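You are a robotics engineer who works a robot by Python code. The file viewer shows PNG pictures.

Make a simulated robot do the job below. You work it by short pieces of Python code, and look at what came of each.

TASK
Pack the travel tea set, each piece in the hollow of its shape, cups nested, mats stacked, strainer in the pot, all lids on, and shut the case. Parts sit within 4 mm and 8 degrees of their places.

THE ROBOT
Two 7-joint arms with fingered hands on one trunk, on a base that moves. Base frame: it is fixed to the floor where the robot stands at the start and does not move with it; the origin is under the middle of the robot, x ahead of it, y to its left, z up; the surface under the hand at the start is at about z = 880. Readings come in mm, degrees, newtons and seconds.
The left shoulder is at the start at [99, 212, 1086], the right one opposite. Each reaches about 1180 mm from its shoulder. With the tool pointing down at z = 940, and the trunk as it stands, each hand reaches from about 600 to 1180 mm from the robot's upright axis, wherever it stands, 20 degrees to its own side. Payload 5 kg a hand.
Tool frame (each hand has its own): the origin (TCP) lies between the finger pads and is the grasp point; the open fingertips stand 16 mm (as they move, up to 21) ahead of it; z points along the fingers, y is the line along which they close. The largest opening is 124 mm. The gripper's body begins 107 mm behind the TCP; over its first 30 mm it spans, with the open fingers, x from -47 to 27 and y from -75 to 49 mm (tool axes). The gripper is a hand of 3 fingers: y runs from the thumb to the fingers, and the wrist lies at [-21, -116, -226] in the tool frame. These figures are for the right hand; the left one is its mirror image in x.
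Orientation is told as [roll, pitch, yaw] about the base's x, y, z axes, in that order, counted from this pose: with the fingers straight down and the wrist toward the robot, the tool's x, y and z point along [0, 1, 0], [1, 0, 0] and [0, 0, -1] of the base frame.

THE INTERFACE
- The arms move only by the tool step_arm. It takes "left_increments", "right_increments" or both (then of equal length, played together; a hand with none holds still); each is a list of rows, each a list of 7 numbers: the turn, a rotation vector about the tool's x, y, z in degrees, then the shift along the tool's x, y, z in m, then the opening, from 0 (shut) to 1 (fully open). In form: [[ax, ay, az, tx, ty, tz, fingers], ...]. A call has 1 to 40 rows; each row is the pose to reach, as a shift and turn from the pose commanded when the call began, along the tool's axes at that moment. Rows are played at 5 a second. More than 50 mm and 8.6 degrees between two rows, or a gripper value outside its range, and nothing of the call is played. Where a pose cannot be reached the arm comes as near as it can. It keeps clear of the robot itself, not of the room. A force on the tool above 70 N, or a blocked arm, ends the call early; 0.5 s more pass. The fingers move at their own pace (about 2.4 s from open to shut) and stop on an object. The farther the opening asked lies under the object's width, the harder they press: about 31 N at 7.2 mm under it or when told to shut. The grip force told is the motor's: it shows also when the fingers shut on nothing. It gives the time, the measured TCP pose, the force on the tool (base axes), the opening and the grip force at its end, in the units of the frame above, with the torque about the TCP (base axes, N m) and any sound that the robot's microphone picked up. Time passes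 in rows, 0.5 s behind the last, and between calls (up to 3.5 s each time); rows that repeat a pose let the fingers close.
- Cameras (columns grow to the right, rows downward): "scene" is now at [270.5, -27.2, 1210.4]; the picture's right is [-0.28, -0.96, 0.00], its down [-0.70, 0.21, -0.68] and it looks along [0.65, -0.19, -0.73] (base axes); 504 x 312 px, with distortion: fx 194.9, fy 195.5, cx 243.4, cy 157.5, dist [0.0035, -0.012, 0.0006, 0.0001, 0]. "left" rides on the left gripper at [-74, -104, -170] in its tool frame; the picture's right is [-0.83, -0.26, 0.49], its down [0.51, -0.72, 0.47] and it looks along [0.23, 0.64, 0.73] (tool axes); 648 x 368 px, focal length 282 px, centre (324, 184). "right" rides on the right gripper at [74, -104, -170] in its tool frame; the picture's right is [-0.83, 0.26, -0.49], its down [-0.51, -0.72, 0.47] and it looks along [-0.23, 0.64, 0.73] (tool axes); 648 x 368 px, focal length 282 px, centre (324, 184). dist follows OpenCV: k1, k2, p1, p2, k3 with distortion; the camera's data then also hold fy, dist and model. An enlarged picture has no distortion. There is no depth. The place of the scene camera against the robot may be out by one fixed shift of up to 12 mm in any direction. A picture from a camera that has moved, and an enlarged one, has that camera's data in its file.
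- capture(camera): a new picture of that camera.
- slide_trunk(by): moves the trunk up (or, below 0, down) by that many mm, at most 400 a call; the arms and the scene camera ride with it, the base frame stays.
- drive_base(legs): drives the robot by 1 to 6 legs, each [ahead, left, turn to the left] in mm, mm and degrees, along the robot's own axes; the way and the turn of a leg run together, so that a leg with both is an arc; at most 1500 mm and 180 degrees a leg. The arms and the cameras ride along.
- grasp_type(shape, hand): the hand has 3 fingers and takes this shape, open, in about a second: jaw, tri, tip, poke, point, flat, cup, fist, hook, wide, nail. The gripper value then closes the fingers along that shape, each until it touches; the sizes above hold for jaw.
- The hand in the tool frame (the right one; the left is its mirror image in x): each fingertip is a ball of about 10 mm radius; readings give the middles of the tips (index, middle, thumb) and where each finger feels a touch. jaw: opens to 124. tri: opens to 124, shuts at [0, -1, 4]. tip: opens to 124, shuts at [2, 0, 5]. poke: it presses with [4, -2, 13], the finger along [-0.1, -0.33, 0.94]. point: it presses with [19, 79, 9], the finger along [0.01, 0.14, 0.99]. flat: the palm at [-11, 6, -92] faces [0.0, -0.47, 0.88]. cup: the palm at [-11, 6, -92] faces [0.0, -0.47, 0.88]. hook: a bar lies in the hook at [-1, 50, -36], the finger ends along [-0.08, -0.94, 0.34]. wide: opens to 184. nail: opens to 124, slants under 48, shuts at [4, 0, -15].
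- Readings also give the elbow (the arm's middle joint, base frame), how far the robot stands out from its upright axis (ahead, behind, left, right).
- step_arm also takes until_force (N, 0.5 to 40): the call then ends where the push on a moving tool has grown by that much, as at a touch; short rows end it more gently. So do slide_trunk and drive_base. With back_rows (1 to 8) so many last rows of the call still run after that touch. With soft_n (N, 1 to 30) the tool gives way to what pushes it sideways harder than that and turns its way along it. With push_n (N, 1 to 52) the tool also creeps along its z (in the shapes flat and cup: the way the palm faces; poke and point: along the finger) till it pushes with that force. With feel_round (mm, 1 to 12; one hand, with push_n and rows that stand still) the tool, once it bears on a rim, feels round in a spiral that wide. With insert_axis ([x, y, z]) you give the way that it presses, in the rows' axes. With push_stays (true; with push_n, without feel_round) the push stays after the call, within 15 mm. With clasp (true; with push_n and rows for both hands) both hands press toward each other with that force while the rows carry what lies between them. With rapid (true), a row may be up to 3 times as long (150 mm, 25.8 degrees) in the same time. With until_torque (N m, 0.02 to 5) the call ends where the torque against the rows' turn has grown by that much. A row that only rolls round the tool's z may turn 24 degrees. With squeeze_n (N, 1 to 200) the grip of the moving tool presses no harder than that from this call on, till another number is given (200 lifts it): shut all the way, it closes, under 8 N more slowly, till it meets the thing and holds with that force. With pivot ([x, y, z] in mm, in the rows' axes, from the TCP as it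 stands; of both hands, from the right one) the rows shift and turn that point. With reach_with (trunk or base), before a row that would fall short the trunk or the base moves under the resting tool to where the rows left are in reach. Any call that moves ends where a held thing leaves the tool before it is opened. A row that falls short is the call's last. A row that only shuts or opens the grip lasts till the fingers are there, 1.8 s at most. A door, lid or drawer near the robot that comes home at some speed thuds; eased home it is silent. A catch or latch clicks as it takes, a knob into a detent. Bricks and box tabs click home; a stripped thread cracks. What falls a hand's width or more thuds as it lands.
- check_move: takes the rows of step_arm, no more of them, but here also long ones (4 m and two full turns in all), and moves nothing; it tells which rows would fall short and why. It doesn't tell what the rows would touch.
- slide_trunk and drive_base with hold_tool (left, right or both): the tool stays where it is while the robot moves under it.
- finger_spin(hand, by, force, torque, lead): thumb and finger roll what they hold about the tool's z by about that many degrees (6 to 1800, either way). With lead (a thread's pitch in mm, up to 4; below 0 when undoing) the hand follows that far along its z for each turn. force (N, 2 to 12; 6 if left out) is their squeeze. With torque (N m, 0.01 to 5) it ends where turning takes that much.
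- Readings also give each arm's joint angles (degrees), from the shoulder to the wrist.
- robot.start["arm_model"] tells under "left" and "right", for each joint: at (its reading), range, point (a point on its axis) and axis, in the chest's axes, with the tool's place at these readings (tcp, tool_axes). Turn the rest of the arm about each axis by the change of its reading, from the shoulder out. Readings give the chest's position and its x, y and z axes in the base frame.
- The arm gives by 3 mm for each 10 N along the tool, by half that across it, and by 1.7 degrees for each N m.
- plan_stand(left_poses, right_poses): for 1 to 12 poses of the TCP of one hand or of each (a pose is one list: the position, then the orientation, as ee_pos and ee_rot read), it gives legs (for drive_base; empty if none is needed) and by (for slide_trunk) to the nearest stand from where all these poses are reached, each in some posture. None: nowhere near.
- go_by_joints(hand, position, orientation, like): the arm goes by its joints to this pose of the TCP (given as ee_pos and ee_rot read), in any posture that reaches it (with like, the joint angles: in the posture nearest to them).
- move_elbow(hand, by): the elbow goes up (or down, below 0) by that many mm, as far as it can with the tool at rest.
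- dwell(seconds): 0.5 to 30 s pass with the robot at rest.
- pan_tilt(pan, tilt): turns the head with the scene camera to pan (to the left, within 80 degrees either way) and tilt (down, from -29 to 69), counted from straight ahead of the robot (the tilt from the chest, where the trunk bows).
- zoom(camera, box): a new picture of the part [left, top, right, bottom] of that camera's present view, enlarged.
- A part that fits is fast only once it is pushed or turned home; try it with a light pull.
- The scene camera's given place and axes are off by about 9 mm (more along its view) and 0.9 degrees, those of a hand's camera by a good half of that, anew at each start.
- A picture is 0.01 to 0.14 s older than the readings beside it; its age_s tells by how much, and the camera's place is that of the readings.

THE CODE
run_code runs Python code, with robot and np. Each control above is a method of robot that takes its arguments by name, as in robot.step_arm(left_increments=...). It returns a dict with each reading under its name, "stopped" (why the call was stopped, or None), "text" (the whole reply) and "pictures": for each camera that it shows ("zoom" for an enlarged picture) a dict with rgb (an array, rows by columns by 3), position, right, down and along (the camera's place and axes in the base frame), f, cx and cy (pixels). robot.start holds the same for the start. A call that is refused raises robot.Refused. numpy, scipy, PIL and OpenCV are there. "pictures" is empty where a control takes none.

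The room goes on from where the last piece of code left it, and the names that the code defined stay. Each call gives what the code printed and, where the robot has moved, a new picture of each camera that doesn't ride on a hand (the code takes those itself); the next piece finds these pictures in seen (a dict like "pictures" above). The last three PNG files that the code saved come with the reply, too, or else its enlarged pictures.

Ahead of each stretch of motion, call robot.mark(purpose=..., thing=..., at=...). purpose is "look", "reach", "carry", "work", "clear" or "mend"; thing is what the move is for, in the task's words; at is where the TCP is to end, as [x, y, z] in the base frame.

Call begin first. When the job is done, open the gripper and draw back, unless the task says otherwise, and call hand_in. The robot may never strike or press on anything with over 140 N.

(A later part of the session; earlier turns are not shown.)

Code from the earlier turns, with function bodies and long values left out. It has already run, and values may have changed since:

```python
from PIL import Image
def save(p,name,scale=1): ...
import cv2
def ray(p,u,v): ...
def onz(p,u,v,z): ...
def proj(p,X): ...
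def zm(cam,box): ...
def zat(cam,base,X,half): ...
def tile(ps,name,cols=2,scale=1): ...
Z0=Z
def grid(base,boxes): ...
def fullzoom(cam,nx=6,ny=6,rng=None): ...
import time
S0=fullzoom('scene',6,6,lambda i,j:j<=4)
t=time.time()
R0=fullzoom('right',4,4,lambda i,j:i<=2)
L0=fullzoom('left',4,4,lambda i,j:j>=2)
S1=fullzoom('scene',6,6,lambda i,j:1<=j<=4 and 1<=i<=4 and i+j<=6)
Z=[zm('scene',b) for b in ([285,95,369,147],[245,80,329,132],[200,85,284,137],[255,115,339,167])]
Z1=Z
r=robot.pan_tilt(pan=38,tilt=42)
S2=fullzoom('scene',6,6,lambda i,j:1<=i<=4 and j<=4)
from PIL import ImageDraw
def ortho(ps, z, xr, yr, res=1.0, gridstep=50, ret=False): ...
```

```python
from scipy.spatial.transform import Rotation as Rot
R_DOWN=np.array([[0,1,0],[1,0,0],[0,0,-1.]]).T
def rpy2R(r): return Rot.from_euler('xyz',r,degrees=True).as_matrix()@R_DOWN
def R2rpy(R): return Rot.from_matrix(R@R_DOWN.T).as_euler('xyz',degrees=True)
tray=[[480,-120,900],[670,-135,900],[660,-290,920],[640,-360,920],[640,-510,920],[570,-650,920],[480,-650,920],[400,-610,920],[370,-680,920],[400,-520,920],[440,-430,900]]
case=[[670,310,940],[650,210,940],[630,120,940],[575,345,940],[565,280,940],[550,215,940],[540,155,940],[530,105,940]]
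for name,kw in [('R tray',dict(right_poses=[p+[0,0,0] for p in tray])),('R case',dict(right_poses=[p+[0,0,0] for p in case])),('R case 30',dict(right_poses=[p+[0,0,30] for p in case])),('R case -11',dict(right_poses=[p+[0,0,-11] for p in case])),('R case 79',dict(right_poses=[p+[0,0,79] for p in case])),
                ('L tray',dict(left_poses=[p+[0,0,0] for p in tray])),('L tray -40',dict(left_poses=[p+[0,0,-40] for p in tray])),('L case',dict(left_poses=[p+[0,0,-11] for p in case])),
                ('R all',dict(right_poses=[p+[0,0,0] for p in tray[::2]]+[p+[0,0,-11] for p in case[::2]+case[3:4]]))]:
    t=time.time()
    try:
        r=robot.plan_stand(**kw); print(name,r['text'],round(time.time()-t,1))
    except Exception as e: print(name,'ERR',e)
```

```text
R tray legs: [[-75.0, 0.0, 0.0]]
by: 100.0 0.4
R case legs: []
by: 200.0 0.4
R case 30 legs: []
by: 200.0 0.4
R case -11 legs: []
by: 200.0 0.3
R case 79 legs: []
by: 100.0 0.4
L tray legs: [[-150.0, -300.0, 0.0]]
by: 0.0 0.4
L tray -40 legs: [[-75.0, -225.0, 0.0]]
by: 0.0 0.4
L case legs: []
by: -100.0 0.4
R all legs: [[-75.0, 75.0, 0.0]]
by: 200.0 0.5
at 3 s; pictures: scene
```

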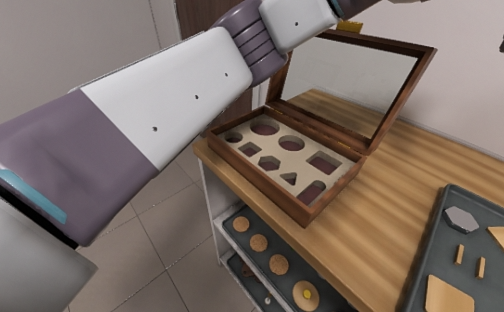

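```python
from scipy.optimize import least_squares
AM=robot.start['arm_model']
def _rot(ax,a):
    x,y,z=ax; c=np.cos(a); s=np.sin(a); C=1-c
    return np.array([[c+x*x*C,x*y*C-z*s,x*z*C+y*s],[y*x*C+z*s,c+y*y*C,y*z*C-x*s],[z*x*C-y*s,z*y*C+x*s,c+z*z*C]])
ARM={}
for h in AM:
    m=AM[h]; ax=np.array(m['axis']); ax/=np.linalg.norm(ax,axis=1)[:,None]
    ARM[h]=dict(at=np.array(m['at']),rng=np.array(m['range']),pt=np.array(m['point']),ax=ax,tcp=np.array(m['tcp']),R=Rot.from_matrix(np.array(m['tool_axes']).T).as_matrix())
def fk(h,q,full=False):
    m=ARM[h]; R=np.eye(3); t=np.zeros(3); pts=[]; axs=[]
    for i in range(7):
        pts.append(R@m['pt'][i]+t); axs.append(R@m['ax'][i])
        Ri=_rot(m['ax'][i],np.radians(q[i]-m['at'][i]))
        t=t+R@(m['pt'][i]-Ri@m['pt'][i]); R=R@Ri
    if full: return R@m['tcp']+t,R@m['R'],np.array(pts),np.array(axs)
    return R@m['tcp']+t,R@m['R']
def chest(r): return np.array(r['chest position']),np.array(r['chest axes']).T
c0,C0=chest(robot.start)
for h in ('left','right'):
    p,R,pts,axs=fk(h,robot.start[h+'_joint angles'],True); print(c0+C0@p,R2rpy(C0@R)); print((c0+pts@C0.T).round())
def ik(h,p,R,c,C,q0,iters=60,margin_w=0.0):
    m=ARM[h]; pt=C.T@(np.array(p)-c); Rt=C.T@R; q=np.array(q0,float)
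    lo=m['rng'][:,0]; hi=m['rng'][:,1]
    for it in range(iters):
        pp,RR,pts,axs=fk(h,q,True)
        e=np.r_[(pt-pp)/300,Rot.from_matrix(Rt@RR.T).as_rotvec()]
        J=np.vstack([np.cross(axs,pp-pts).T/300,axs.T])
        # soft limits
        dl=np.maximum(0,lo+25-q); dh=np.maximum(0,q-(hi-25))
        g=np.radians(dl**2-dh**2)/25
        Ji=J.T@np.linalg.inv(J@J.T+1e-4*np.eye(6))
        dq=Ji@e+(np.eye(7)-Ji@J)@g*0.5
        n=np.abs(dq).max()
        if n>0.3: dq*=0.3/n
        q=q+np.degrees(dq)
        if n<3e-4: break
    mar=np.minimum(q-lo,hi-q)
    return q,np.linalg.norm(e[:3])*300,mar
qR=robot.start['right_joint angles']; qL=robot.start['left_joint angles']
def survey(h,c,C,pts,yaws,q0):
    for P in pts:
        s=''
        for y in yaws:
            q,e,mar=ik(h,P,rpy2R([0,0,y]),c,C,q0)
            s+=' %4d(j%d)'%(mar.min() if e<1 else -99,mar.argmin()+1)
        print(P,s)
yaws=[-90,-60,-30,0,30,60,90]
print(yaws)
for dc in ([0,0,0],[0,0,200],[-75,0,200],[-100,0,280]):
    print('chest shift',dc)
    survey('right',c0+dc,C0,[[480,-120,900],[480,-120,1030],[670,-135,900],[640,-360,920],[570,-650,920],[400,-520,920],[400,-520,1030],[670,310,940],[575,345,940],[575,345,1030],[530,105,940],[530,105,1030]],yaws,qR)
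```

```text
[ 745.08535845  -74.10573139 1149.88194688] [-0.01721862  0.07426661  0.10267207]
[[ 100.  128. 1087.]
 [ 100.  212. 1087.]
 [ 239.  247. 1090.]
 [ 570.  303. 1119.]
 [ 613.  192. 1203.]
 [ 630.  -53. 1376.]
 [ 663.  -53. 1332.]]
[ 555.95391201 -581.96030731 1109.50553752] [ 0.10956995 -0.0031262  -0.02830981]
[[ 100. -128. 1087.]
 [ 100. -212. 1087.]
 [ 101. -353. 1062.]
 [ 132. -687. 1028.]
 [ 237. -684. 1128.]
 [ 440. -604. 1335.]
 [ 473. -604. 1291.]]
[-90, -60, -30, 0, 30, 60, 90]
chest shift [0, 0, 0]
[480, -120, 900]   -12(j7)    0(j2)   -6(j4)  -10(j4)   -8(j4)   -1(j4)    6(j4)
[480, -120, 1030]    -6(j2)    1(j2)   -1(j4)   -4(j4)   -2(j4)    3(j4)   11(j4)
[670, -135, 900]    -3(j2)    2(j2)   11(j2)   14(j4)   17(j4)   19(j2)   17(j2)
[640, -360, 920]    15(j2)   16(j4)   12(j4)   14(j4)   21(j4)   30(j4)   21(j5)
[570, -650, 920]    21(j6)   16(j6)   21(j6)   23(j6)   22(j6)   21(j6)   12(j6)
[400, -520, 920]    -5(j6)   -4(j4)   -2(j4)    3(j4)   12(j4)   20(j4)   17(j6)
[400, -520, 1030]   -16(j6)    0(j4)    2(j4)    8(j4)   16(j4)   17(j6)   10(j6)
[670, 310, 940]   -55(j2)  -49(j2)  -43(j2)  -35(j2)  -29(j2)  -25(j2)  -26(j2)
[575, 345, 940]   -58(j2)  -54(j2)  -48(j2)  -41(j2)  -34(j2)  -29(j2)  -28(j2)
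[575, 345, 1030]   -58(j2)  -54(j2)  -47(j2)  -40(j2)  -33(j2)  -29(j2)  -28(j2)
[530, 105, 940]   -31(j2)  -27(j2)  -21(j2)  -13(j2)   -4(j2)    0(j2)    1(j2)
[530, 105, 1030]   -30(j2)  -26(j2)  -20(j2)  -12(j2)   -4(j2)    0(j2)    0(j2)
chest shift [0, 0, 200]
[480, -120, 900]   -22(j7)   -1(j2)   -1(j4)   -4(j4)   -2(j4)    3(j4)   10(j4)
[480, -120, 1030]   -19(j7)   -1(j2)   -7(j4)  -10(j4)   -8(j4)   -1(j4)    6(j4)
[670, -135, 900]    -3(j2)    0(j2)    7(j2)   18(j4)   21(j4)   29(j4)   33(j6)
[640, -360, 920]    16(j7)   11(j6)   15(j4)   17(j4)   23(j4)   33(j4)   27(j6)
[570, -650, 920]    17(j6)   21(j6)   28(j4)   33(j6)   28(j6)   23(j6)   21(j6)
[400, -520, 920]     1(j4)   -1(j4)    0(j4)    6(j4)   14(j4)   22(j4)   22(j6)
[400, -520, 1030]    -1(j4)   -5(j4)   -3(j4)    3(j4)   11(j4)   19(j4)   20(j6)
[670, 310, 940]   -55(j2)  -50(j2)  -43(j2)  -35(j2)  -29(j2)  -25(j2)  -26(j2)
[575, 345, 940]   -58(j2)  -54(j2)  -48(j2)  -41(j2)  -34(j2)  -29(j2)  -28(j2)
[575, 345, 1030]   -58(j2)  -54(j2)  -48(j2)  -41(j2)  -34(j2)  -29(j2)  -28(j2)
[530, 105, 940]   -30(j2)  -27(j2)  -23(j2)  -14(j2)   -6(j2)   -1(j2)   21(j4)
[530, 105, 1030]   -31(j2)  -27(j2)  -22(j2)  -14(j2)   -5(j2)    0(j2)    0(j2)
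chest shift [-75, 0, 200]
[480, -120, 900]   -12(j7)    0(j2)    6(j4)    3(j4)    6(j4)   12(j4)   21(j4)
[480, -120, 1030]    -9(j7)    0(j2)    2(j4)    0(j4)    1(j4)    8(j4)   17(j4)
[670, -135, 900]    -6(j2)   -1(j2)    5(j2)   11(j2)   15(j2)   40(j4)   31(j6)
[640, -360, 920]    15(j2)   19(j2)   22(j6)   27(j4)   34(j4)   42(j6)   25(j6)
[570, -650, 920]    14(j6)   23(j6)   37(j4)   40(j6)   36(j6)   26(j6)   18(j6)
[400, -520, 920]     9(j4)    5(j4)    6(j4)   12(j4)   20(j4)   23(j6)   22(j6)
[400, -520, 1030]     1(j6)    2(j4)    3(j4)    9(j4)   17(j4)   22(j6)   20(j6)
[670, 310, 940]   -61(j2)  -52(j2)  -44(j2)  -36(j2)  -30(j2)  -27(j2)  -30(j2)
[575, 345, 940]   -60(j2)  -54(j2)  -47(j2)  -40(j2)  -33(j2)  -29(j2)  -30(j2)
[575, 345, 1030]   -59(j2)  -54(j2)  -47(j2)  -40(j2)  -33(j2)  -29(j2)  -29(j2)
[530, 105, 940]   -29(j2)  -26(j2)  -20(j2)  -12(j2)   -5(j2)   -1(j2)   -2(j2)
[530, 105, 1030]   -29(j2)  -25(j2)  -19(j2)  -11(j2)   -4(j2)    0(j2)    0(j2)
chest shift [-100, 0, 280]
[480, -120, 900]    -8(j7)   12(j7)    6(j6)   12(j4)   14(j4)   20(j4)   29(j4)
[480, -120, 1030]    -8(j7)    0(j2)    7(j4)    4(j4)    7(j4)   14(j4)   22(j4)
[670, -135, 900]    -9(j2)   -4(j2)    1(j2)   35(j6)   40(j4)   47(j6)   35(j6)
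[640, -360, 920]    11(j2)   13(j6)   29(j6)   35(j4)   41(j4)   44(j6)   28(j6)
[570, -650, 920]    15(j6)   29(j6)   44(j4)   48(j6)   42(j6)   29(j6)   19(j6)
[400, -520, 920]    11(j6)   13(j4)   13(j4)   18(j4)   26(j4)   23(j6)   22(j6)
[400, -520, 1030]     7(j6)    7(j4)    7(j4)   13(j4)   21(j4)   23(j6)   22(j6)
[670, 310, 940]   -99(j2)  -55(j2)  -46(j2)  -38(j2)  -32(j2)  -30(j2)  -33(j2)
[575, 345, 940]   -64(j2)  -56(j2)  -48(j2)  -40(j2)  -34(j2)  -31(j2)  -32(j2)
[575, 345, 1030]   -61(j2)  -55(j2)  -47(j2)  -40(j2)  -33(j2)  -30(j2)  -30(j2)
[530, 105, 940]   -29(j2)  -26(j2)  -20(j2)  -13(j2)   -7(j2)   -3(j2)   39(j6)
[530, 105, 1030]   -29(j2)  -25(j2)  -19(j2)  -12(j2)   -5(j2)   -1(j2)   -2(j2)
at 3 s; pictures: none, as the robot has not moved
```

```python
b=S2[0]
Z=[zat('scene',b,[530,105,905],42),zat('scene',b,[560,270,905],42),zat('scene',b,[650,260,905],42),zat('scene',b,[620,130,905],42)]
tile(Z,'a.png',2,1.3)
Z2=[zm('scene',[310,5,394,57]),zm('scene',[380,20,464,72]),zm('scene',[325,120,409,172]),zm('scene',[265,180,349,232])]
tile(Z2,'b.png',2,1.3)
```

```text
at 3 s; pictures: a.png, b.png
```

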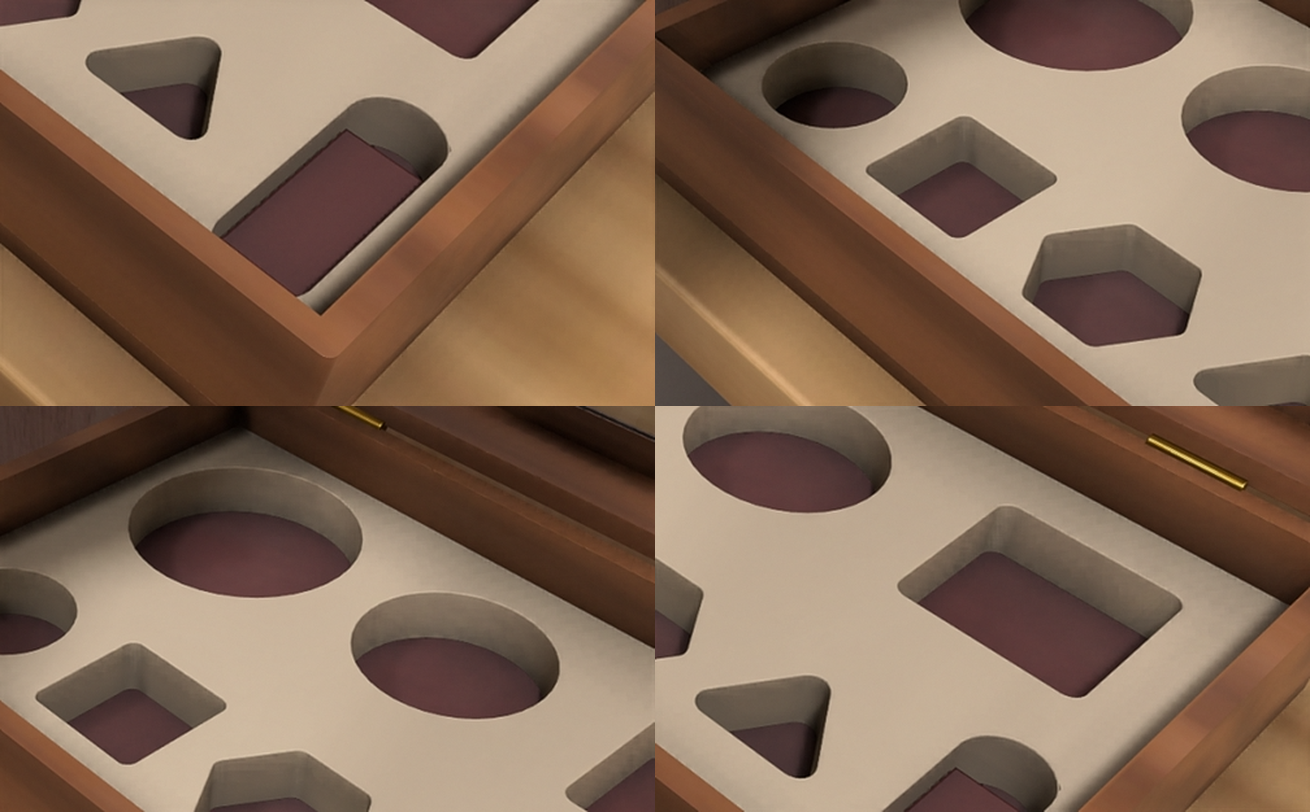

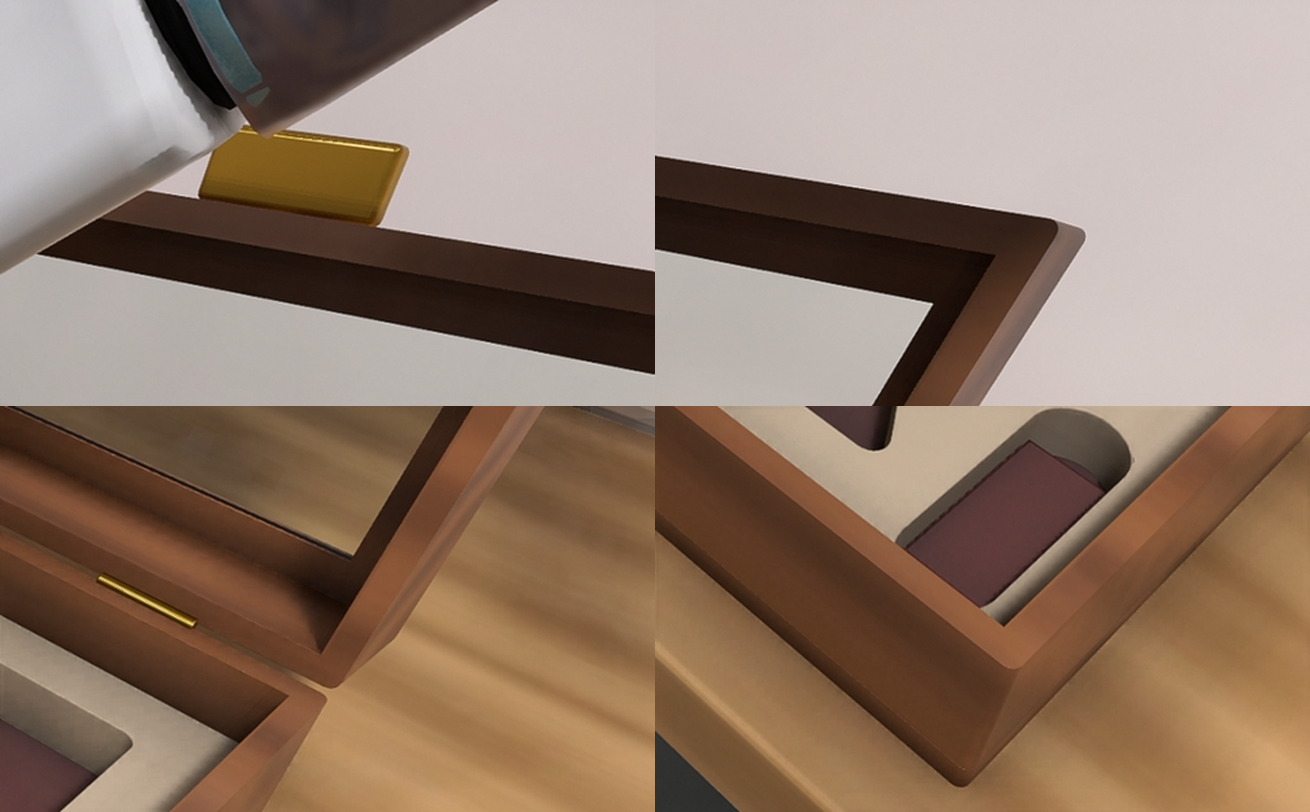

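```python
ortho([S1[0]]+S1[1]+Z1,884,(250,750),(-900,-30),0.65).save('a.png')
ortho([L0[0]]+L0[1],884,(560,800),(-400,100),0.5).save('b.png')
ortho([S0[0]]+S0[1],910,(400,800),(0,560),0.5).save('c.png')
```

```text
at 3 s; pictures: a.png, b.png, c.png
```

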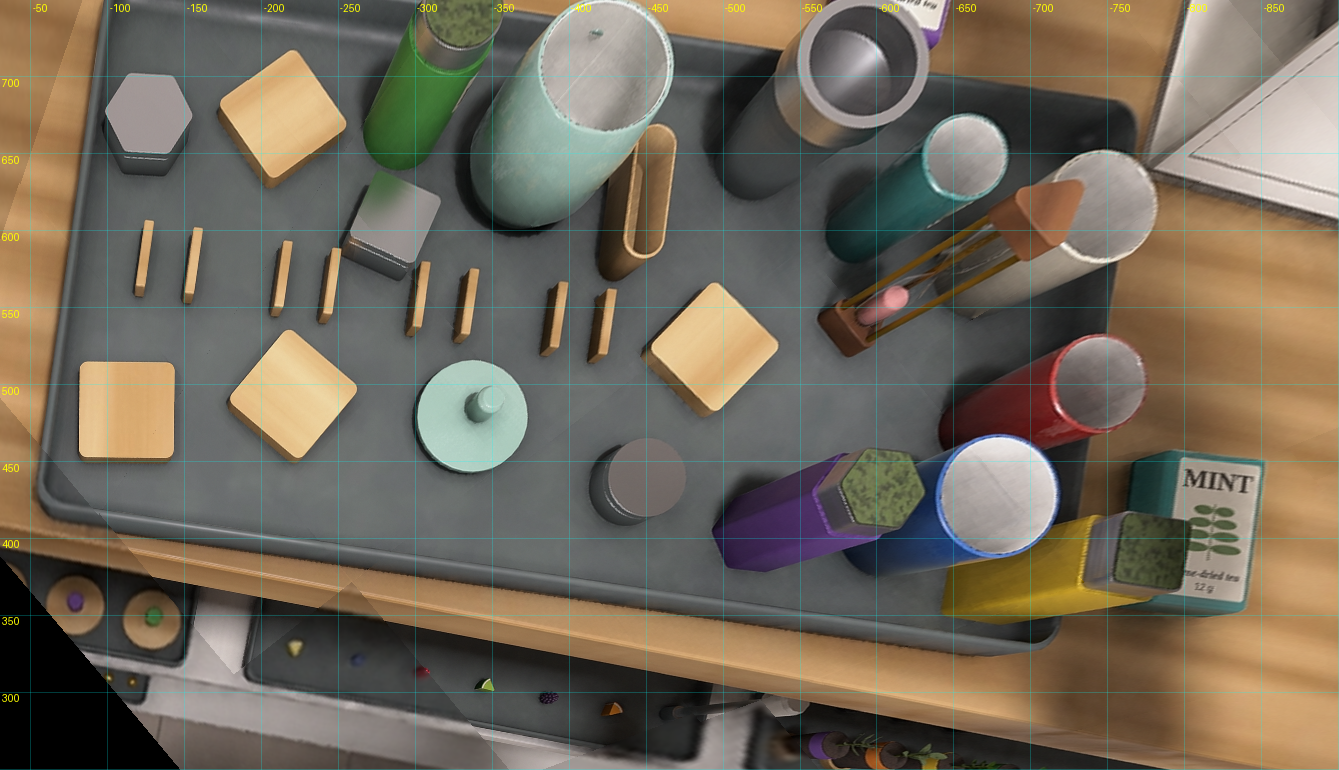

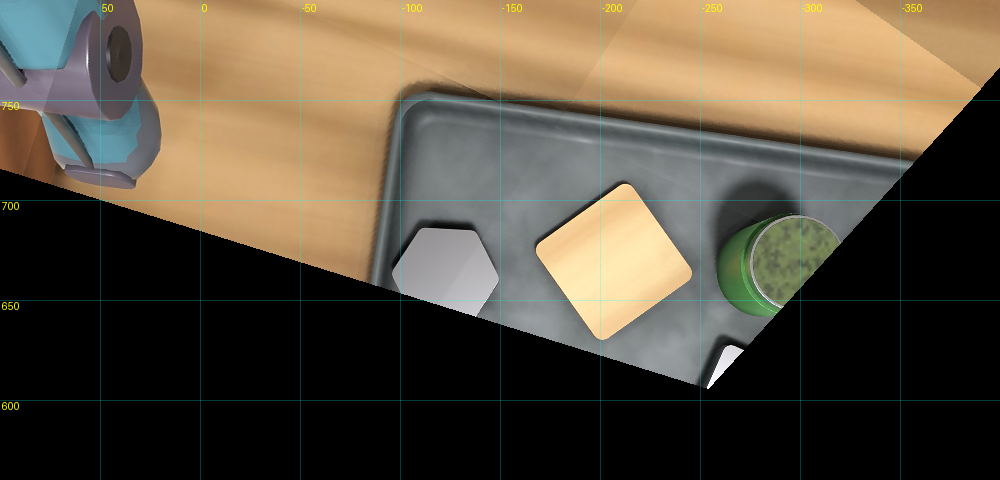

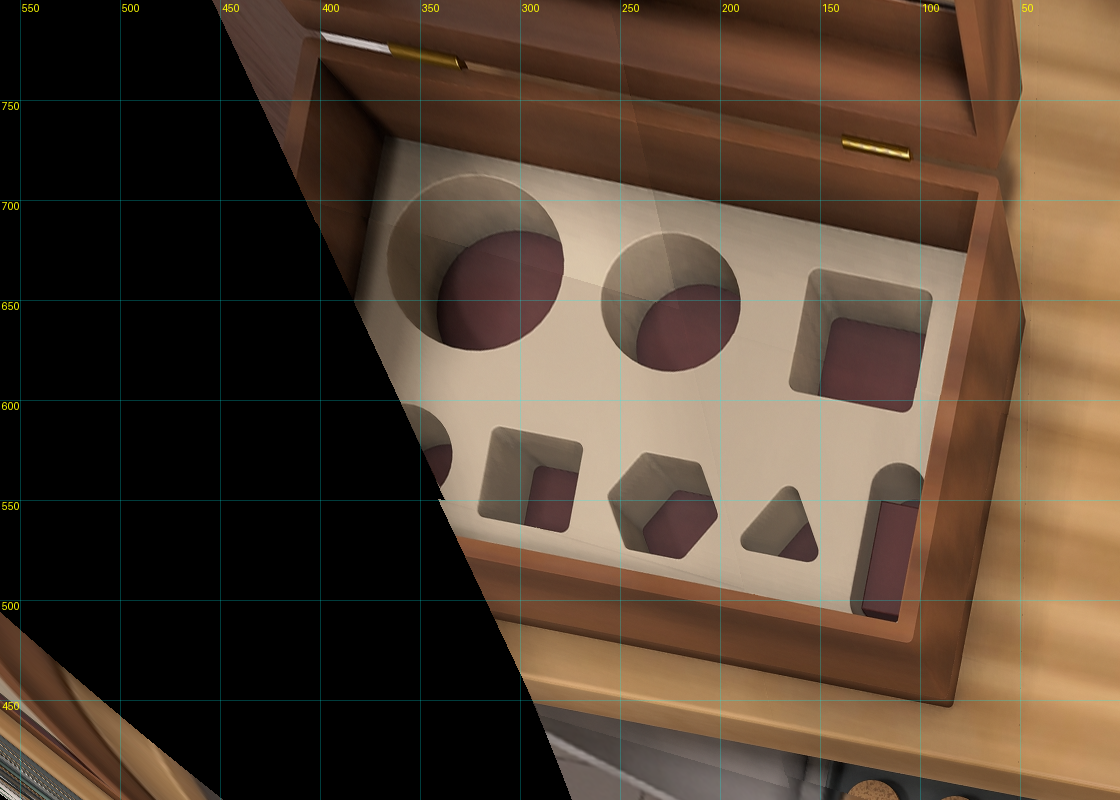

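```python
from scipy.sparse import lil_matrix
from scipy.ndimage import map_coordinates, gaussian_filter
CAL={'scene':np.zeros(6),'left':np.zeros(6),'right':np.zeros(6),'shift':np.zeros(3)}  # rot(deg) , trans(mm) in the camera frame
VIEWS={}
def addview(name,cam,base,tiles,feats=()):
    Rn=Rot.from_matrix(np.array([base['right'],base['down'],base['along']]).T).as_matrix()
    VIEWS[name]=dict(cam=cam,pos=np.array(base['position'],float),R=Rn,base=base,tiles=list(tiles),feats=list(feats),d=np.zeros(6),obs={})
    return VIEWS[name]
def vpose(v,cal=None,d=None):
    cal=cal or CAL; c=cal[v['cam']]+(v['d'] if d is None else d)
    R=v['R']@Rot.from_rotvec(np.radians(c[:3])).as_matrix(); p=v['pos']+v['R']@c[3:]
    if v['cam']=='scene': p=p+cal['shift']
    return p,R
def ctiles(v,withbase=True):
    if isinstance(v,str): v=VIEWS[v]
    p,R=vpose(v); out=[]
    for t in ([v['base']] if withbase else [])+v['tiles']:
        t=dict(t); t.update(position=p,right=R[:,0],down=R[:,1],along=R[:,2]); out.append(t)
    return out
addview('S0','scene',S0[0],S0[1]+Z0); addview('S1','scene',S1[0],S1[1]+Z1); addview('S2','scene',S2[0],S2[1]); addview('R0','right',*R0); addview('L0','left',*L0)
def o2n(vn,u,v,z,x1,y1,res):
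    V=VIEWS[vn]; X=np.array([x1-res*v,y1-res*u,z]); q=V['R'].T@(X-V['pos']); return q[:2]/q[2]
man={}
for k,uv in dict(matA=(154,612.5),matB=(334,596),matD=(323,295),matC=(785.5,547.5),hexlid=(181,294),sqlid=(446,406),rlid=(716,688),potlid=(526,620),pot=(690,248),gtin=(536,186),strainer=(961,246),teal=(1068,348),beige=(1214,402),red=(1211,592),blue=(1104,712),ptin=(988,707),timer=(1177,417),scoop=(722,382)).items(): man.setdefault(k,[]).append(('S0',o2n('S0',*uv,884,850,-30,.6)))
for k,uv in dict(matC=(739,543),rlid=(657,681),pot=(513,322),gtin=(372,270),strainer=(788,309),teal=(906,395),timer=(903,489),scoop=(646,400),beige=(1043,445)).items(): man.setdefault(k,[]).append(('R0',o2n('R0',*uv,884,850,-30,.6)))
for k,uv in dict(matA=(127,410),matB=(293,394),matD=(283,114),matC=(714,347),hexlid=(148,113),sqlid=(395,217),rlid=(647,477),potlid=(472,415),pot=(606,65),strainer=(863,63),teal=(965,156),beige=(1103,206),red=(1098,382),blue=(997,495),ptin=(881,489),timer=(1052,213),scoop=(650,191),ytin=(1152,552)).items(): man.setdefault(k,[]).append(('S1',o2n('S1',*uv,884,750,-30,.65)))
for k,uv in dict(matD=(614,261),hexlid=(446,275),gtin=(799,263)).items(): man.setdefault(k,[]).append(('L0',o2n('L0',*uv,884,800,100,.5)))
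for k,uv in dict(Hpot=(508,263),Hcup=(698,302),Hmat=(884,340),Hround=(433,450),Hsq=(560,475),Hhex=(690,501),Htri=(808,526),cornT=(950,632),cornB=(956,700)).items(): man.setdefault(k,[]).append(('S2',o2n('S2',*uv,910,800,560,.5)))
for k,uv in dict(Hpot=(476,262),Hcup=(671,302),Hmat=(861,340),Hsq=(530,479),Hhex=(663,506),Htri=(784,532),cornT=(912,641),cornB=(951,707)).items(): man.setdefault(k,[]).append(('S0',o2n('S0',*uv,910,800,560,.5)))
names=list(man)
def unp(x):
    cal={'scene':x[0:6],'left':x[6:12],'right':x[12:18],'shift':x[18:21]}
    return cal,x[21:].reshape(-1,3)
SIG=np.r_[[.6]*3,[4,4,7],[.35]*3,[3,3,4],[.35]*3,[3,3,4],[5]*3]
def res(x):
    cal,P=unp(x); r=list(x[:21]/SIG)
    vp={n:vpose(v,cal) for n,v in VIEWS.items()}
    for k,X in zip(names,P):
        for vn,n in man[k]:
            p,R=vp[vn]; q=R.T@(X-p); r+=list((q[:2]/q[2]-n)*q[2]**2/np.linalg.norm(q)/0.6)
    zs=[P[names.index(k)][2] for k in('matA','matB','matC','matD')]; r+=list((zs-np.mean(zs))/0.3)
    zs=[P[i][2] for i,k in enumerate(names) if k[0]=='H']; r+=list((zs-np.mean(zs))/0.1)
    r.append((P[names.index('ytin')][2]-P[names.index('ptin')][2])/1)
    return np.array(r)
x0=np.zeros(21+3*len(names))
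for i,k in enumerate(names):
    vn,n=man[k][0]; V=VIEWS[vn]; d=V['R']@np.r_[n,1]; x0[21+3*i:24+3*i]=V['pos']+d*(900-V['pos'][2])/d[2]
s=least_squares(res,x0,loss='soft_l1')
cal,P=unp(s.x); CAL.update({k:v.copy() for k,v in cal.items()}); print({k:v.round(2) for k,v in cal.items()}, s.cost)
PT=dict(zip(names,P))
for k in PT: print(k,PT[k].round(1))
```

```text
{'scene': array([-0.22,  0.43, -0.34, -8.58,  0.42, 15.04]), 'left': array([-0.12,  0.1 ,  0.03,  1.14,  1.69, -0.48]), 'right': array([ 0.27,  0.05,  0.01,  1.95, -0.67, -2.46]), 'shift': array([ 5.82,  3.13, -3.12])} 11.743013851682733
matA [ 486.7 -111.5  886.7]
matB [ 496.5 -213.9  886.7]
matD [ 666.3 -207.1  886.8]
matC [ 525.4 -473.6  886.7]
hexlid [ 659.  -124.   892.9]
sqlid [ 598.4 -272.8  892.4]
rlid [ 442.3 -426.   892.7]
potlid [ 483.3 -323.9  887.1]
pot [ 633.8 -357.5  933.1]
gtin [ 662.3 -282.   933.3]
strainer [ 645.1 -503.4  925.9]
teal [ 600.9 -568.   921. ]
beige [ 573.3 -643.1  921.6]
red [ 475.5 -636.6  924.4]
blue [ 415.4 -585.7  922.6]
ptin [ 411.2 -500.5  936.1]
timer [ 539.6 -562.7  949.5]
scoop [ 606.8 -420.1  898.5]
ytin [ 378.4 -643.5  936.1]
Hpot [667.8 312.6 903.6]
Hcup [649.8 220.4 903.6]
Hmat [632.3 129.7 903.6]
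Hround [576.3 348.6 903.6]
Hsq [564.7 287.5 903.6]
Hhex [552.4 224.5 903.6]
Htri [540.5 167.  903.6]
cornT [473.7  96.5 924.8]
cornB [471.7  96.2 877.9]
at 3 s; pictures: none, as the robot has not moved
```

```python
FE={}
def addf(name,kind,p,n=0,fix=None,prior=None):
    FE[name]=dict(kind=kind,p=np.array(p,float),n=n,fix=list(fix or []),prior=dict(prior or {}))
def curve(f,p=None,dens=1):
    p=f['p'] if p is None else p; k=f['kind']
    if k=='circ':
        th=np.linspace(0,2*np.pi,72*dens,endpoint=False); N=np.c_[np.cos(th),np.sin(th)]; Q=p[3]*N
    elif k=='poly':
        n=f['n']; a,yaw,cr=p[3],np.radians(p[4]),p[5]; Q=[];N=[]
        hl=(a-cr)*np.tan(np.pi/n); m=(60//n)*dens; tt=(np.arange(m)+.5)/m*2-1; mc=3*dens
        for i in range(n):
            th=yaw+2*np.pi*i/n; nn=np.array([np.cos(th),np.sin(th)]); tg=np.array([-nn[1],nn[0]])
            Q.append(a*nn+np.outer(tt*hl,tg)); N.append(np.tile(nn,(m,1)))
            t2=th+(np.arange(mc)+.5)/mc*2*np.pi/n; n2=np.c_[np.cos(t2),np.sin(t2)]
            Q.append((a-cr)*nn+hl*tg+cr*n2); N.append(n2)
        Q=np.vstack(Q);N=np.vstack(N)
    elif k=='stad':
        r,yaw,hl=p[3],np.radians(p[4]),p[5]; Q=[];N=[]; e=np.array([np.cos(yaw),np.sin(yaw)]); g=np.array([-e[1],e[0]]); m=16*dens; tt=(np.arange(m)+.5)/m*2-1
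        for s in (1,-1):
            Q.append(-s*r*g+np.outer(s*tt*hl,e)); N.append(np.tile(-s*g,(m,1)))
            t2=yaw+(0 if s>0 else np.pi)+tt*np.pi/2; n2=np.c_[np.cos(t2),np.sin(t2)]; Q.append(s*hl*e+r*n2); N.append(n2)
        Q=np.vstack(Q);N=np.vstack(N)
    elif k=='rect':
        hx,yaw,hy=p[3],np.radians(p[4]),p[5]; e=np.array([np.cos(yaw),np.sin(yaw)]); g=np.array([-e[1],e[0]]); m=24*dens; tt=((np.arange(m)+.5)/m*2-1)*.95
        Q=np.vstack([hx*e+np.outer(tt*hy,g),hy*g-np.outer(tt*hx,e),-hx*e-np.outer(tt*hy,g),-hy*g+np.outer(tt*hx,e)]); N=np.vstack([np.tile(v,(m,1)) for v in (e,g,-e,-g)])
    X=np.c_[Q+p[:2],np.full(len(Q),p[2])]; N=np.c_[N,np.zeros(len(N))]
    if 'T' in f:  # pose of a frame that carries the outline
        X=X@f['T'][1].T+f['T'][0]; N=N@f['T'][1].T
    return X,N
def _sm(t):
    if 'sm' not in t: t['sm']=cv2.GaussianBlur(t['rgb'].astype(np.float32),(0,0),0.7)
    return t['sm']
def measure(vn,fn,w=1.5,thr=3.0,mask=None):
    v=VIEWS[vn]; f=FE[fn]; X,N=curve(f); p,R=vpose(v); T=np.cross(N,[0,0,1.] if 'T' not in f else f['T'][1][:,2])
    q=(X-p)@R; n0=q[:,:2]/q[:,2:]; q1=(X+0.1*T-p)@R; tg=q1[:,:2]/q1[:,2:]-n0; tg/=np.linalg.norm(tg,axis=1)[:,None]; nr=np.c_[-tg[:,1],tg[:,0]]
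    q2=(X+0.1*N-p)@R; nr*=np.sign(((q2[:,:2]/q2[:,2:]-n0)*nr).sum(1))[:,None]
    idx=[];ob=[];nn=[]
    mk=f.get('mask',{}).get(vn,f.get('mask',{}).get('*')) if mask is None else mask
    keep=np.ones(len(X),bool) if mk is None else mk(X,N,p)
    tl=sorted(v['tiles'],key=lambda t:-t['f'])
    for i in range(len(X)):
        if q[i,2]<=0 or not keep[i]: continue
        for t in tl:
            H,W=t['rgb'].shape[:2]; uv=n0[i]*t['f']+[t['cx']+PXO,t['cy']+PXO]; wp=max(2.5,w/q[i,2]*t['f'])
            a=uv+nr[i]*(wp+1); b=uv-nr[i]*(wp+1)
            if min(a[0],b[0])<1 or max(a[0],b[0])>W-2 or min(a[1],b[1])<1 or max(a[1],b[1])>H-2: continue
            ss=np.arange(-wp-1,wp+1.01,0.25); im=_sm(t)
            pts=uv+ss[:,None,None]*nr[i]+np.array([-1.5,0,1.5])[None,:,None]*tg[i]
            pr=cv2.remap(im,pts[...,0].astype(np.float32),pts[...,1].astype(np.float32),cv2.INTER_LINEAR,borderMode=cv2.BORDER_REPLICATE).mean(1)
            g=np.linalg.norm(pr[4:]-pr[:-4],axis=1); sc=ss[2:-2]
            j=np.argmax(g*np.exp(-0.5*(sc/wp)**2))
            while 0<j<len(g)-1 and g[j+1]>g[j]: j+=1
            while 0<j<len(g)-1 and g[j-1]>g[j]: j-=1
            if 0<j<len(g)-1 and g[j]>thr:
                lo=max(0,j-4);hi=min(len(g),j+5); ww=np.maximum(g[lo:hi]-0.7*g[j],0); s0=(ww*sc[lo:hi]).sum()/ww.sum()
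                idx.append(i); ob.append(n0[i]+nr[i]*s0/t['f']); nn.append(nr[i])
            break
    if len(idx)>=6: v['obs'][fn]=(np.array(idx),np.array(ob),np.array(nn))
    else: v['obs'].pop(fn,None)
PXO=-0.5
def blockres(X,p,R,ob,nn):
    q=(X-p)@R; return ((q[:,:2]/q[:,2:]-ob)*nn).sum(1)*q[:,2]
LINKS=[]  # (feat,i,feat,j,offset,sigma)
VS={'scene':np.r_[[.04]*3,[.3]*3],'left':np.r_[[.04]*3,[.25]*3],'right':np.r_[[.04]*3,[.25]*3]}
def solve(views=None,feats=None,calib=True,vnoise=True,its=4,c=0.2,sig=0.35):
    views=list(views or VIEWS); fs=sorted({f for vn in views for f in VIEWS[vn]['obs'] if feats is None or f in feats})
    off={};n=0
    for k in('scene','left','right'): off[k]=n;n+=6
    off['shift']=n;n+=3
    for vn in views: off['v'+vn]=n;n+=6
    for f in fs: off['f'+f]=n;n+=len(FE[f]['p'])
    for it in range(its):
        A=np.zeros((n,n));b=np.zeros(n);st={}
        for vn in views:
            v=VIEWS[vn]; p,R=vpose(v); pert=[]
            for k in range(6):
                d=v['d'].copy(); d[k]+=1e-3; pert.append(vpose(v,d=d))
            for fn,(idx,ob,nn) in v['obs'].items():
                if fn not in fs: continue
                f=FE[fn]; X=curve(f)[0][idx]; r=blockres(X,p,R,ob,nn)
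                Jc=np.array([(blockres(X,*pp,ob,nn)-r)/1e-3 for pp in pert]).T
                Jf=[]
                for k in range(len(f['p'])):
                    pp=f['p'].copy();pp[k]+=1e-3;Jf.append((blockres(curve(f,pp)[0][idx],p,R,ob,nn)-r)/1e-3)
                J=[Jc,Jc,np.array(Jf).T]; cols=[np.arange(6)+off[v['cam']],np.arange(6)+off['v'+vn],np.arange(len(f['p']))+off['f'+fn]]
                if v['cam']=='scene': J.append(Jc[:,3:]@v['R'].T); cols.append(np.arange(3)+off['shift'])
                J=np.hstack(J);cols=np.concatenate(cols); w=1/(1+(r/c)**2)/(sig*f.get('s',1)*v.get('s',1))**2
                A[np.ix_(cols,cols)]+=J.T@(J*w[:,None]); b[cols]-=J.T@(w*r); st[vn,fn]=(len(r),np.median(np.abs(r)))
        x=np.r_[CAL['scene'],CAL['left'],CAL['right'],CAL['shift']]
        if calib: A[np.arange(21),np.arange(21)]+=1/SIG**2; b[:21]-=x/SIG**2
        else: A[np.arange(21),np.arange(21)]+=1e12
        for vn in views:
            i=off['v'+vn]+np.arange(6); s=VIEWS[vn].get('sig',VS[VIEWS[vn]['cam']])
            if vnoise: A[i,i]+=1/s**2; b[i]-=VIEWS[vn]['d']/s**2
            else: A[i,i]+=1e12
        for fn in fs:
            f=FE[fn]; o=off['f'+fn]
            for k in range(len(f['p'])):
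                A[o+k,o+k]+=1e12 if k in f['fix'] else 1e-2
            for k,(m,s) in f['prior'].items(): A[o+k,o+k]+=1/s**2; b[o+k]-=(f['p'][k]-m)/s**2
        for f1,i,f2,j,d,s in LINKS:
            if f1 in fs and f2 in fs:
                a1=off['f'+f1]+i;a2=off['f'+f2]+j; r=FE[f1]['p'][i]-FE[f2]['p'][j]-d
                A[a1,a1]+=1/s**2;A[a2,a2]+=1/s**2;A[a1,a2]-=1/s**2;A[a2,a1]-=1/s**2;b[a1]-=r/s**2;b[a2]+=r/s**2
        dx=np.linalg.solve(A,b)
        for k in('scene','left','right'): CAL[k]=CAL[k]+dx[off[k]:off[k]+6]
        CAL['shift']=CAL['shift']+dx[18:21]
        for vn in views: VIEWS[vn]['d']=VIEWS[vn]['d']+dx[off['v'+vn]:off['v'+vn]+6]
        for fn in fs: FE[fn]['p']=FE[fn]['p']+dx[off['f'+fn]:off['f'+fn]+len(FE[fn]['p'])]
    sd=np.sqrt(np.diag(np.linalg.inv(A)))
    for fn in fs: FE[fn]['sd']=sd[off['f'+fn]:off['f'+fn]+len(FE[fn]['p'])]
    global CALSD; CALSD=sd[:21]
    return st
def refit(ws=(2,1.2,0.8,0.6),views=None,feats=None,mviews=None,**kw):
    for w in ws:
        for vn in (mviews or views or VIEWS):
            for fn in VIEWS[vn]['feats']:
                if feats is None or fn in feats: measure(vn,fn,w)
        st=solve(views,feats,c=max(0.12,w/5),**kw)
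    return st
def overlay(vn,fn,size=300,mm=None,extra=()):
    v=VIEWS[vn]; f=FE[fn]; X,N=curve(f,dens=1); p,R=vpose(v); c=X.mean(0); rad=mm or np.linalg.norm(X-c,axis=1).max()*1.25+3
    a=c-p; D=np.linalg.norm(a); a/=D; rt=np.cross(a,[0,0,1.]) if abs(a[2])<.9 else np.cross(a,[1.,0,0]); rt/=np.linalg.norm(rt); dn=np.cross(a,rt)
    vc=dict(position=p,right=rt,down=dn,along=a,f=size/2*D/rad,cx=size/2,cy=size/2)
    out=render(v,vc,size,size); im=Image.fromarray(out); d=ImageDraw.Draw(im)
    for g in (fn,)+tuple(extra):
        for u in proj(vc,curve(FE[g])[0]): d.ellipse([u[0]-.8,u[1]-.8,u[0]+.8,u[1]+.8],fill=(255,0,255) if g==fn else (0,255,255))
    d.text((2,2),vn+' '+fn,fill=(255,255,0)); return np.array(im)
def render(v,vc,W,H):
    U,V_=np.meshgrid(np.arange(W),np.arange(H)); Dr=vc['along']+((U-vc['cx'])/vc['f'])[...,None]*vc['right']+((V_-vc['cy'])/vc['f'])[...,None]*vc['down']
    Pn=vc['position']+100*Dr.reshape(-1,3); out=np.zeros((H,W,3),np.uint8)
    for t in sorted(ctiles(v),key=lambda t:t['f']):
        uv=(proj(t,Pn)+PXO).astype(np.float32).reshape(H,W,2); h,w=t['rgb'].shape[:2]
        m=(uv[...,0]>=-1)&(uv[...,0]<=w)&(uv[...,1]>=-1)&(uv[...,1]<=h)&(((Pn-t['position'])@t['along']).reshape(H,W)>0)
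        if m.any(): out[m]=cv2.remap(t['rgb'],uv[...,0],uv[...,1],cv2.INTER_CUBIC,borderMode=cv2.BORDER_REPLICATE)[m]
    return out
def pf(*ns):
    for k in ns or FE: print(k.ljust(9),FE[k]['p'].round(1),FE[k].get('sd',np.zeros(1)).round(1))
def P3(k): return list(PT[k])
addf('matA','poly',P3('matA')+[29,0,4],4); addf('matB','poly',P3('matB')+[29,-40,4],4); addf('matC','poly',P3('matC')+[29,45,4],4); addf('matD','poly',P3('matD')+[29,36,4],4)
addf('hexlid','poly',P3('hexlid')+[23,-1,3],6); addf('sqlid','poly',P3('sqlid')+[21.5,-24,3],4); addf('rlid','circ',P3('rlid')+[23.2]); addf('potlid','circ',P3('potlid')+[34.5])
addf('pot','circ',P3('pot')+[34.5]); addf('strainer','circ',P3('strainer')+[34.5]); addf('teal','circ',P3('teal')+[22.5]); addf('red','circ',P3('red')+[26]); addf('beige','circ',P3('beige')+[29.5]); addf('blue','circ',P3('blue')+[33])
addf('gtin','circ',P3('gtin')+[21]); addf('ptin','poly',P3('ptin')+[20.5,-20,2],6); addf('ytin','poly',P3('ytin')+[19.5,-4,2],4); addf('timer','poly',P3('timer')+[13,8,4],3); addf('scoop','stad',P3('scoop')+[12,-8,27])
addf('Hpot','circ',P3('Hpot')+[43]); addf('Hcup','circ',P3('Hcup')+[34]); addf('Hround','circ',P3('Hround')+[24.7]); addf('Hmat','poly',P3('Hmat')+[30.5,-11,5],4); addf('Hsq','poly',P3('Hsq')+[22.7,-11,4],4); addf('Hhex','poly',P3('Hhex')+[24,-11,4],6); addf('Htri','poly',P3('Htri')+[14,169,5],3)
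addf('Hscoop','stad',[533,118,903.6,13.5,-11,27])
for k in('matB','matC','matD'): LINKS+=[(k,2,'matA',2,0,.05),(k,3,'matA',3,0,.02),(k,5,'matA',5,0,.02)]
for k in('Hcup','Hround','Hmat','Hsq','Hhex','Htri','Hscoop'): LINKS+=[(k,2,'Hpot',2,0,.02)]
TR=['matA','matB','matC','matD','hexlid','sqlid','rlid','potlid','pot','strainer','teal','red','beige','blue','gtin','ptin','timer','scoop']; HO=['Hpot','Hcup','Hround','Hmat','Hsq','Hhex','Htri','Hscoop']
VIEWS['S0']['feats']=TR+HO; VIEWS['S1']['feats']=TR+['ytin']; VIEWS['S2']['feats']=HO; VIEWS['R0']['feats']=['matC','rlid','pot','gtin','strainer','teal','timer','scoop','sqlid','matD']; VIEWS['L0']['feats']=['matD','hexlid','gtin']
tile([overlay('S1',k,220) for k in TR+['ytin']]+[overlay('S2',k,220) for k in HO]+[overlay('R0',k,220) for k in ['timer','scoop','pot']],'a.png',6)
```

```text
at 3 s; pictures: a.png
```

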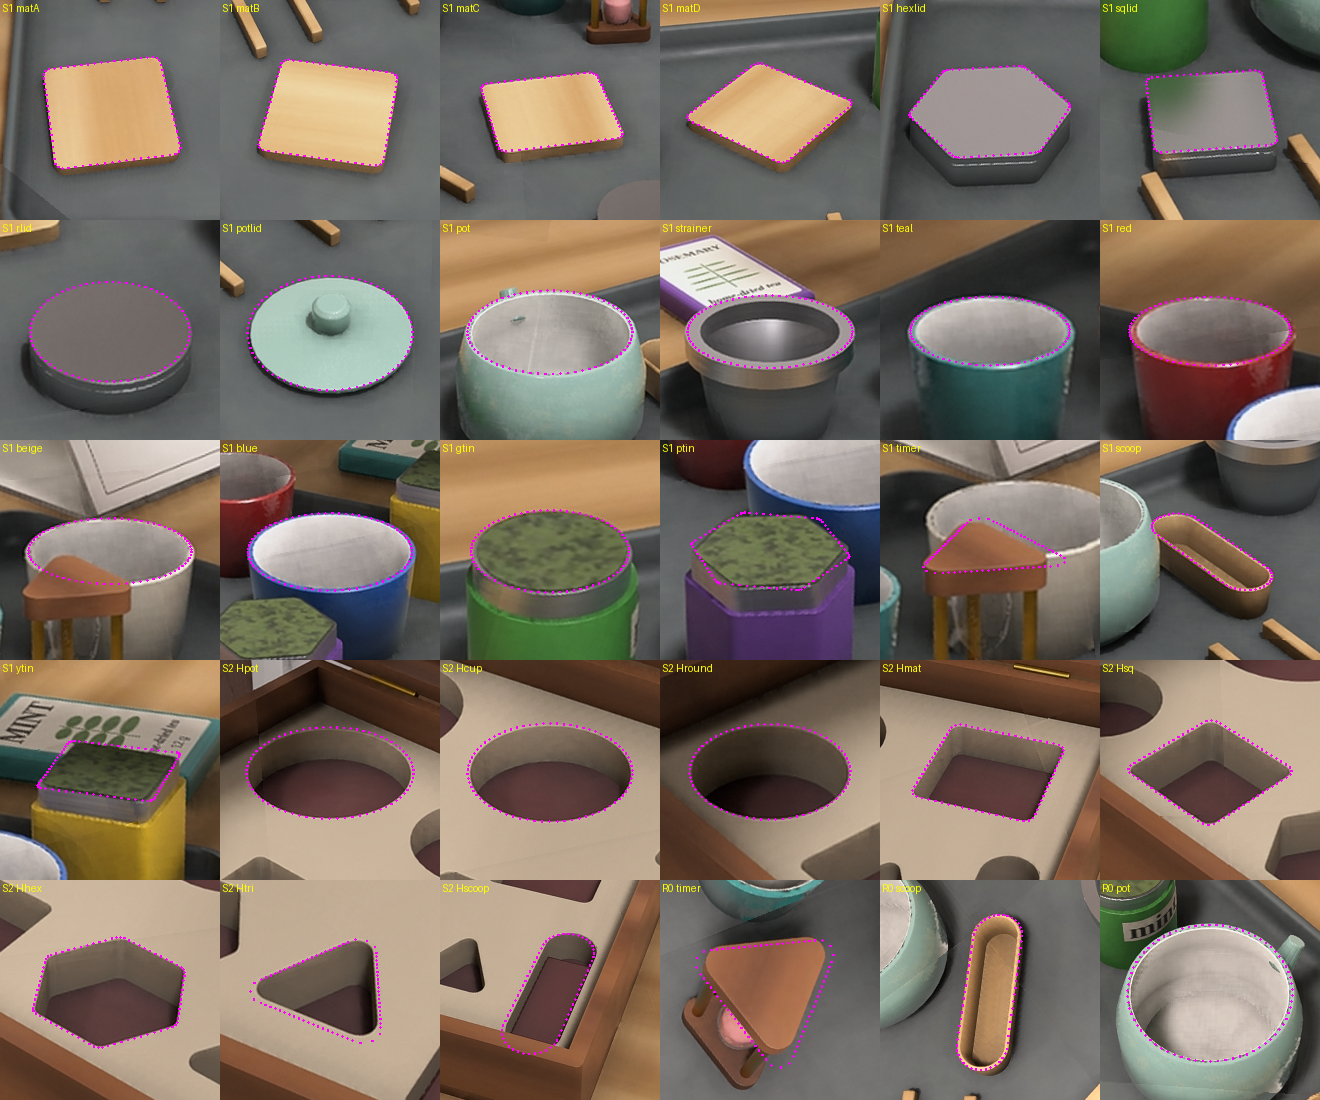

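```python
FE['timer']['p'][3:]=[11.5,5,4]; FE['Htri']['p'][3]=13; FE['Hcup']['p'][3]=33.3; FE['Hpot']['p'][3]=42.3; FE['ptin']['p'][3:5]=[20,-15]
for k in('teal','red','blue','beige','pot'): FE[k]['p'][3]-=1.3
FE['Hscoop']['p'][:2]=[534.5,119.5]
addf('strin','circ',P3('strainer')+[28.5]); LINKS+=[('strin',i,'strainer',i,0,.02) for i in range(3)]
for vn in('S0','S1','R0'): VIEWS[vn]['feats'].append('strin')
CRISP=['matA','matB','matC','matD','hexlid','sqlid','rlid','potlid','strainer','strin']+HO[:-1]
t=time.time(); st=refit(feats=CRISP); print(time.time()-t)
print({k:v.round(2) for k,v in CAL.items()},CALSD.round(2))
OTH=[k for k in FE if k not in CRISP]
FE['ytin']['prior'][2]=(936,.5)
st2=refit(feats=OTH,calib=False,vnoise=False)
pf()
print({k:(a,round(b,2)) for k,(a,b) in st.items()})
print({k:v['d'].round(2) for k,v in VIEWS.items()})
tile([overlay('S1',k,220) for k in TR+['ytin']]+[overlay('S2',k,220) for k in HO]+[overlay('R0',k,220) for k in ['timer','scoop','pot']],'a.png',6)
```

```text
6.357100248336792
{'scene': array([-0.1 ,  0.45, -0.33, -8.95,  0.62, 13.72]), 'left': array([-0.14,  0.14,  0.07,  2.52,  2.08, -1.16]), 'right': array([-0.13,  0.07, -0.27,  1.71, -2.61, -3.99]), 'shift': array([ 4.56,  2.01, -5.19])} [0.04 0.13 0.13 0.51 2.13 2.   0.26 0.26 0.22 2.09 2.15 2.19 0.13 0.12
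 0.14 2.18 1.84 1.99 2.35 2.27 3.06]
matA      [ 4.848e+02 -1.118e+02  8.866e+02  2.910e+01 -6.000e-01  5.200e+00] [1.8 1.8 2.2 0.1 0.2 0.1]
matB      [ 494.6 -214.3  886.6   29.1  -40.1    5.2] [1.7 1.7 2.2 0.1 0.2 0.1]
matC      [ 523.6 -473.8  886.6   29.1   45.7    5.2] [1.9 2.  2.2 0.1 0.2 0.1]
matD      [ 664.4 -207.7  886.6   29.1   35.4    5.2] [2.  1.7 2.2 0.1 0.2 0.1]
hexlid    [ 656.9 -124.6  892.4   23.2   -3.2    4.7] [2.  1.8 2.2 0.1 0.3 0.6]
sqlid     [ 596.  -272.8  892.5   21.7  -23.9    4.4] [1.8 1.7 2.2 0.1 0.3 0.3]
rlid      [ 440.2 -425.9  892.5   23.5] [1.9 1.9 2.1 0.1]
potlid    [ 481.5 -324.8  886.1   34. ] [1.8 1.8 2.2 0.2]
pot       [ 633.2 -357.2  932.    34.4] [0.1 0.1 0.1 0. ]
strainer  [ 643.4 -503.7  925.9   35.6] [2.1 2.1 2.1 0.2]
teal      [ 600.3 -569.1  920.4   22.3] [0.1 0.1 0.1 0.1]
red       [ 477.6 -646.9  919.2   26.3] [0.4 1.2 0.6 0.1]
beige     [ 573.9 -647.1  919.7   30. ] [0.9 1.9 0.9 0.2]
blue      [ 415.2 -589.7  919.9   33.2] [0.3 1.2 0.6 0.1]
gtin      [ 660.5 -282.9  932.7   21.1] [0.1 0.1 0.1 0. ]
ptin      [ 411.5 -506.6  932.7   19.5   -6.5    4.3] [0.2 0.8 0.4 0.1 0.5 0.9]
ytin      [ 376.8 -642.9  936.    18.9   -9.3    4.5] [0.2 1.1 0.5 0.1 0.6 0.8]
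timer     [ 540.6 -563.2  948.7   12.1    9.1    5.2] [0.1 0.1 0.1 0.  0.3 0.2]
scoop     [ 606.  -420.2  898.3   12.2   -7.    26.1] [0.1 0.1 0.1 0.  0.1 0.1]
Hpot      [663.  310.  904.9  41.5] [3.  3.  2.3 0.3]
Hcup      [645.2 217.9 904.9  32.9] [2.8 2.5 2.3 0.2]
Hround    [572.5 345.5 904.9  24. ] [2.8 3.1 2.3 0.2]
Hmat      [628.1 128.  904.9  29.9 -11.    5.2] [2.6 2.2 2.3 0.2 0.2 0.4]
Hsq       [560.9 284.8 904.9  22.  -10.8   4.2] [2.6 2.8 2.3 0.2 0.3 0.3]
Hhex      [549.  222.3 904.9  23.5 -10.8   4.5] [2.5 2.5 2.3 0.2 0.4 0.8]
Htri      [538.1 165.6 904.9  13.1 169.1   5.2] [2.4 2.3 2.3 0.1 0.3 0.2]
Hscoop    [537.4 121.1 900.8  15.6 -10.8  24.5] [1.1 0.7 1.1 0.6 0.3 0.6]
strin     [ 643.4 -503.7  925.9   29.2] [2.1 2.1 2.1 0.1]
{('S0', 'matA'): (72, np.float64(0.03)), ('S0', 'matB'): (72, np.float64(0.03)), ('S0', 'matC'): (72, np.float64(0.08)), ('S0', 'matD'): (72, np.float64(0.04)), ('S0', 'hexlid'): (78, np.float64(0.03)), ('S0', 'sqlid'): (70, np.float64(0.08)), ('S0', 'rlid'): (72, np.float64(0.1)), ('S0', 'potlid'): (72, np.float64(0.05)), ('S0', 'strainer'): (71, np.float64(0.03)), ('S0', 'Hpot'): (72, np.float64(0.14)), ('S0', 'Hcup'): (72, np.float64(0.1)), ('S0', 'Hround'): (25, np.float64(0.05)), ('S0', 'Hmat'): (72, np.float64(0.08)), ('S0', 'Hsq'): (72, np.float64(0.03)), ('S0', 'Hhex'): (78, np.float64(0.04)), ('S0', 'Htri'): (69, np.float64(0.01)), ('S0', 'strin'): (72, np.float64(0.02)), ('S1', 'matA'): (66, np.float64(0.04)), ('S1', 'matB'): (72, np.float64(0.04)), ('S1', 'matC'): (72, np.float64(0.06)), ('S1', 'matD'): (71, np.float64(0.1)), ('S1', 'hexlid'): (78, np.float64(0.06)), ('S1', 'sqlid'): (65, np.float64(0.03)), ('S1', 'rlid'): (72, np.float64(0.06)), ('S1', 'potlid'): (62, np.float64(0.03)), ('S1', 'strainer'): (71, np.float64(0.06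)), ('S1', 'strin'): (72, np.float64(0.03)), ('S2', 'Hpot'): (69, np.float64(0.08)), ('S2', 'Hcup'): (72, np.float64(0.03)), ('S2', 'Hround'): (72, np.float64(0.05)), ('S2', 'Hmat'): (66, np.float64(0.05)), ('S2', 'Hsq'): (65, np.float64(0.04)), ('S2', 'Hhex'): (62, np.float64(0.04)), ('S2', 'Htri'): (69, np.float64(0.01)), ('R0', 'matC'): (70, np.float64(0.02)), ('R0', 'rlid'): (50, np.float64(0.07)), ('R0', 'strainer'): (66, np.float64(0.03)), ('R0', 'sqlid'): (52, np.float64(0.04)), ('R0', 'matD'): (41, np.float64(0.02)), ('R0', 'strin'): (72, np.float64(0.02)), ('L0', 'matD'): (72, np.float64(0.03)), ('L0', 'hexlid'): (53, np.float64(0.03))}
{'S0': array([ 0.  , -0.02, -0.01, -0.06,  0.01, -0.01]), 'S1': array([-0.02,  0.01,  0.01,  0.01, -0.12, -0.05]), 'S2': array([0.02, 0.01, 0.  , 0.  , 0.12, 0.08]), 'R0': array([-0.  ,  0.  , -0.  ,  0.01, -0.02, -0.02]), 'L0': array([-0.  ,  0.  ,  0.  ,  0.02,  0.01, -0.  ])}
at 3 s; pictures: a.png
```

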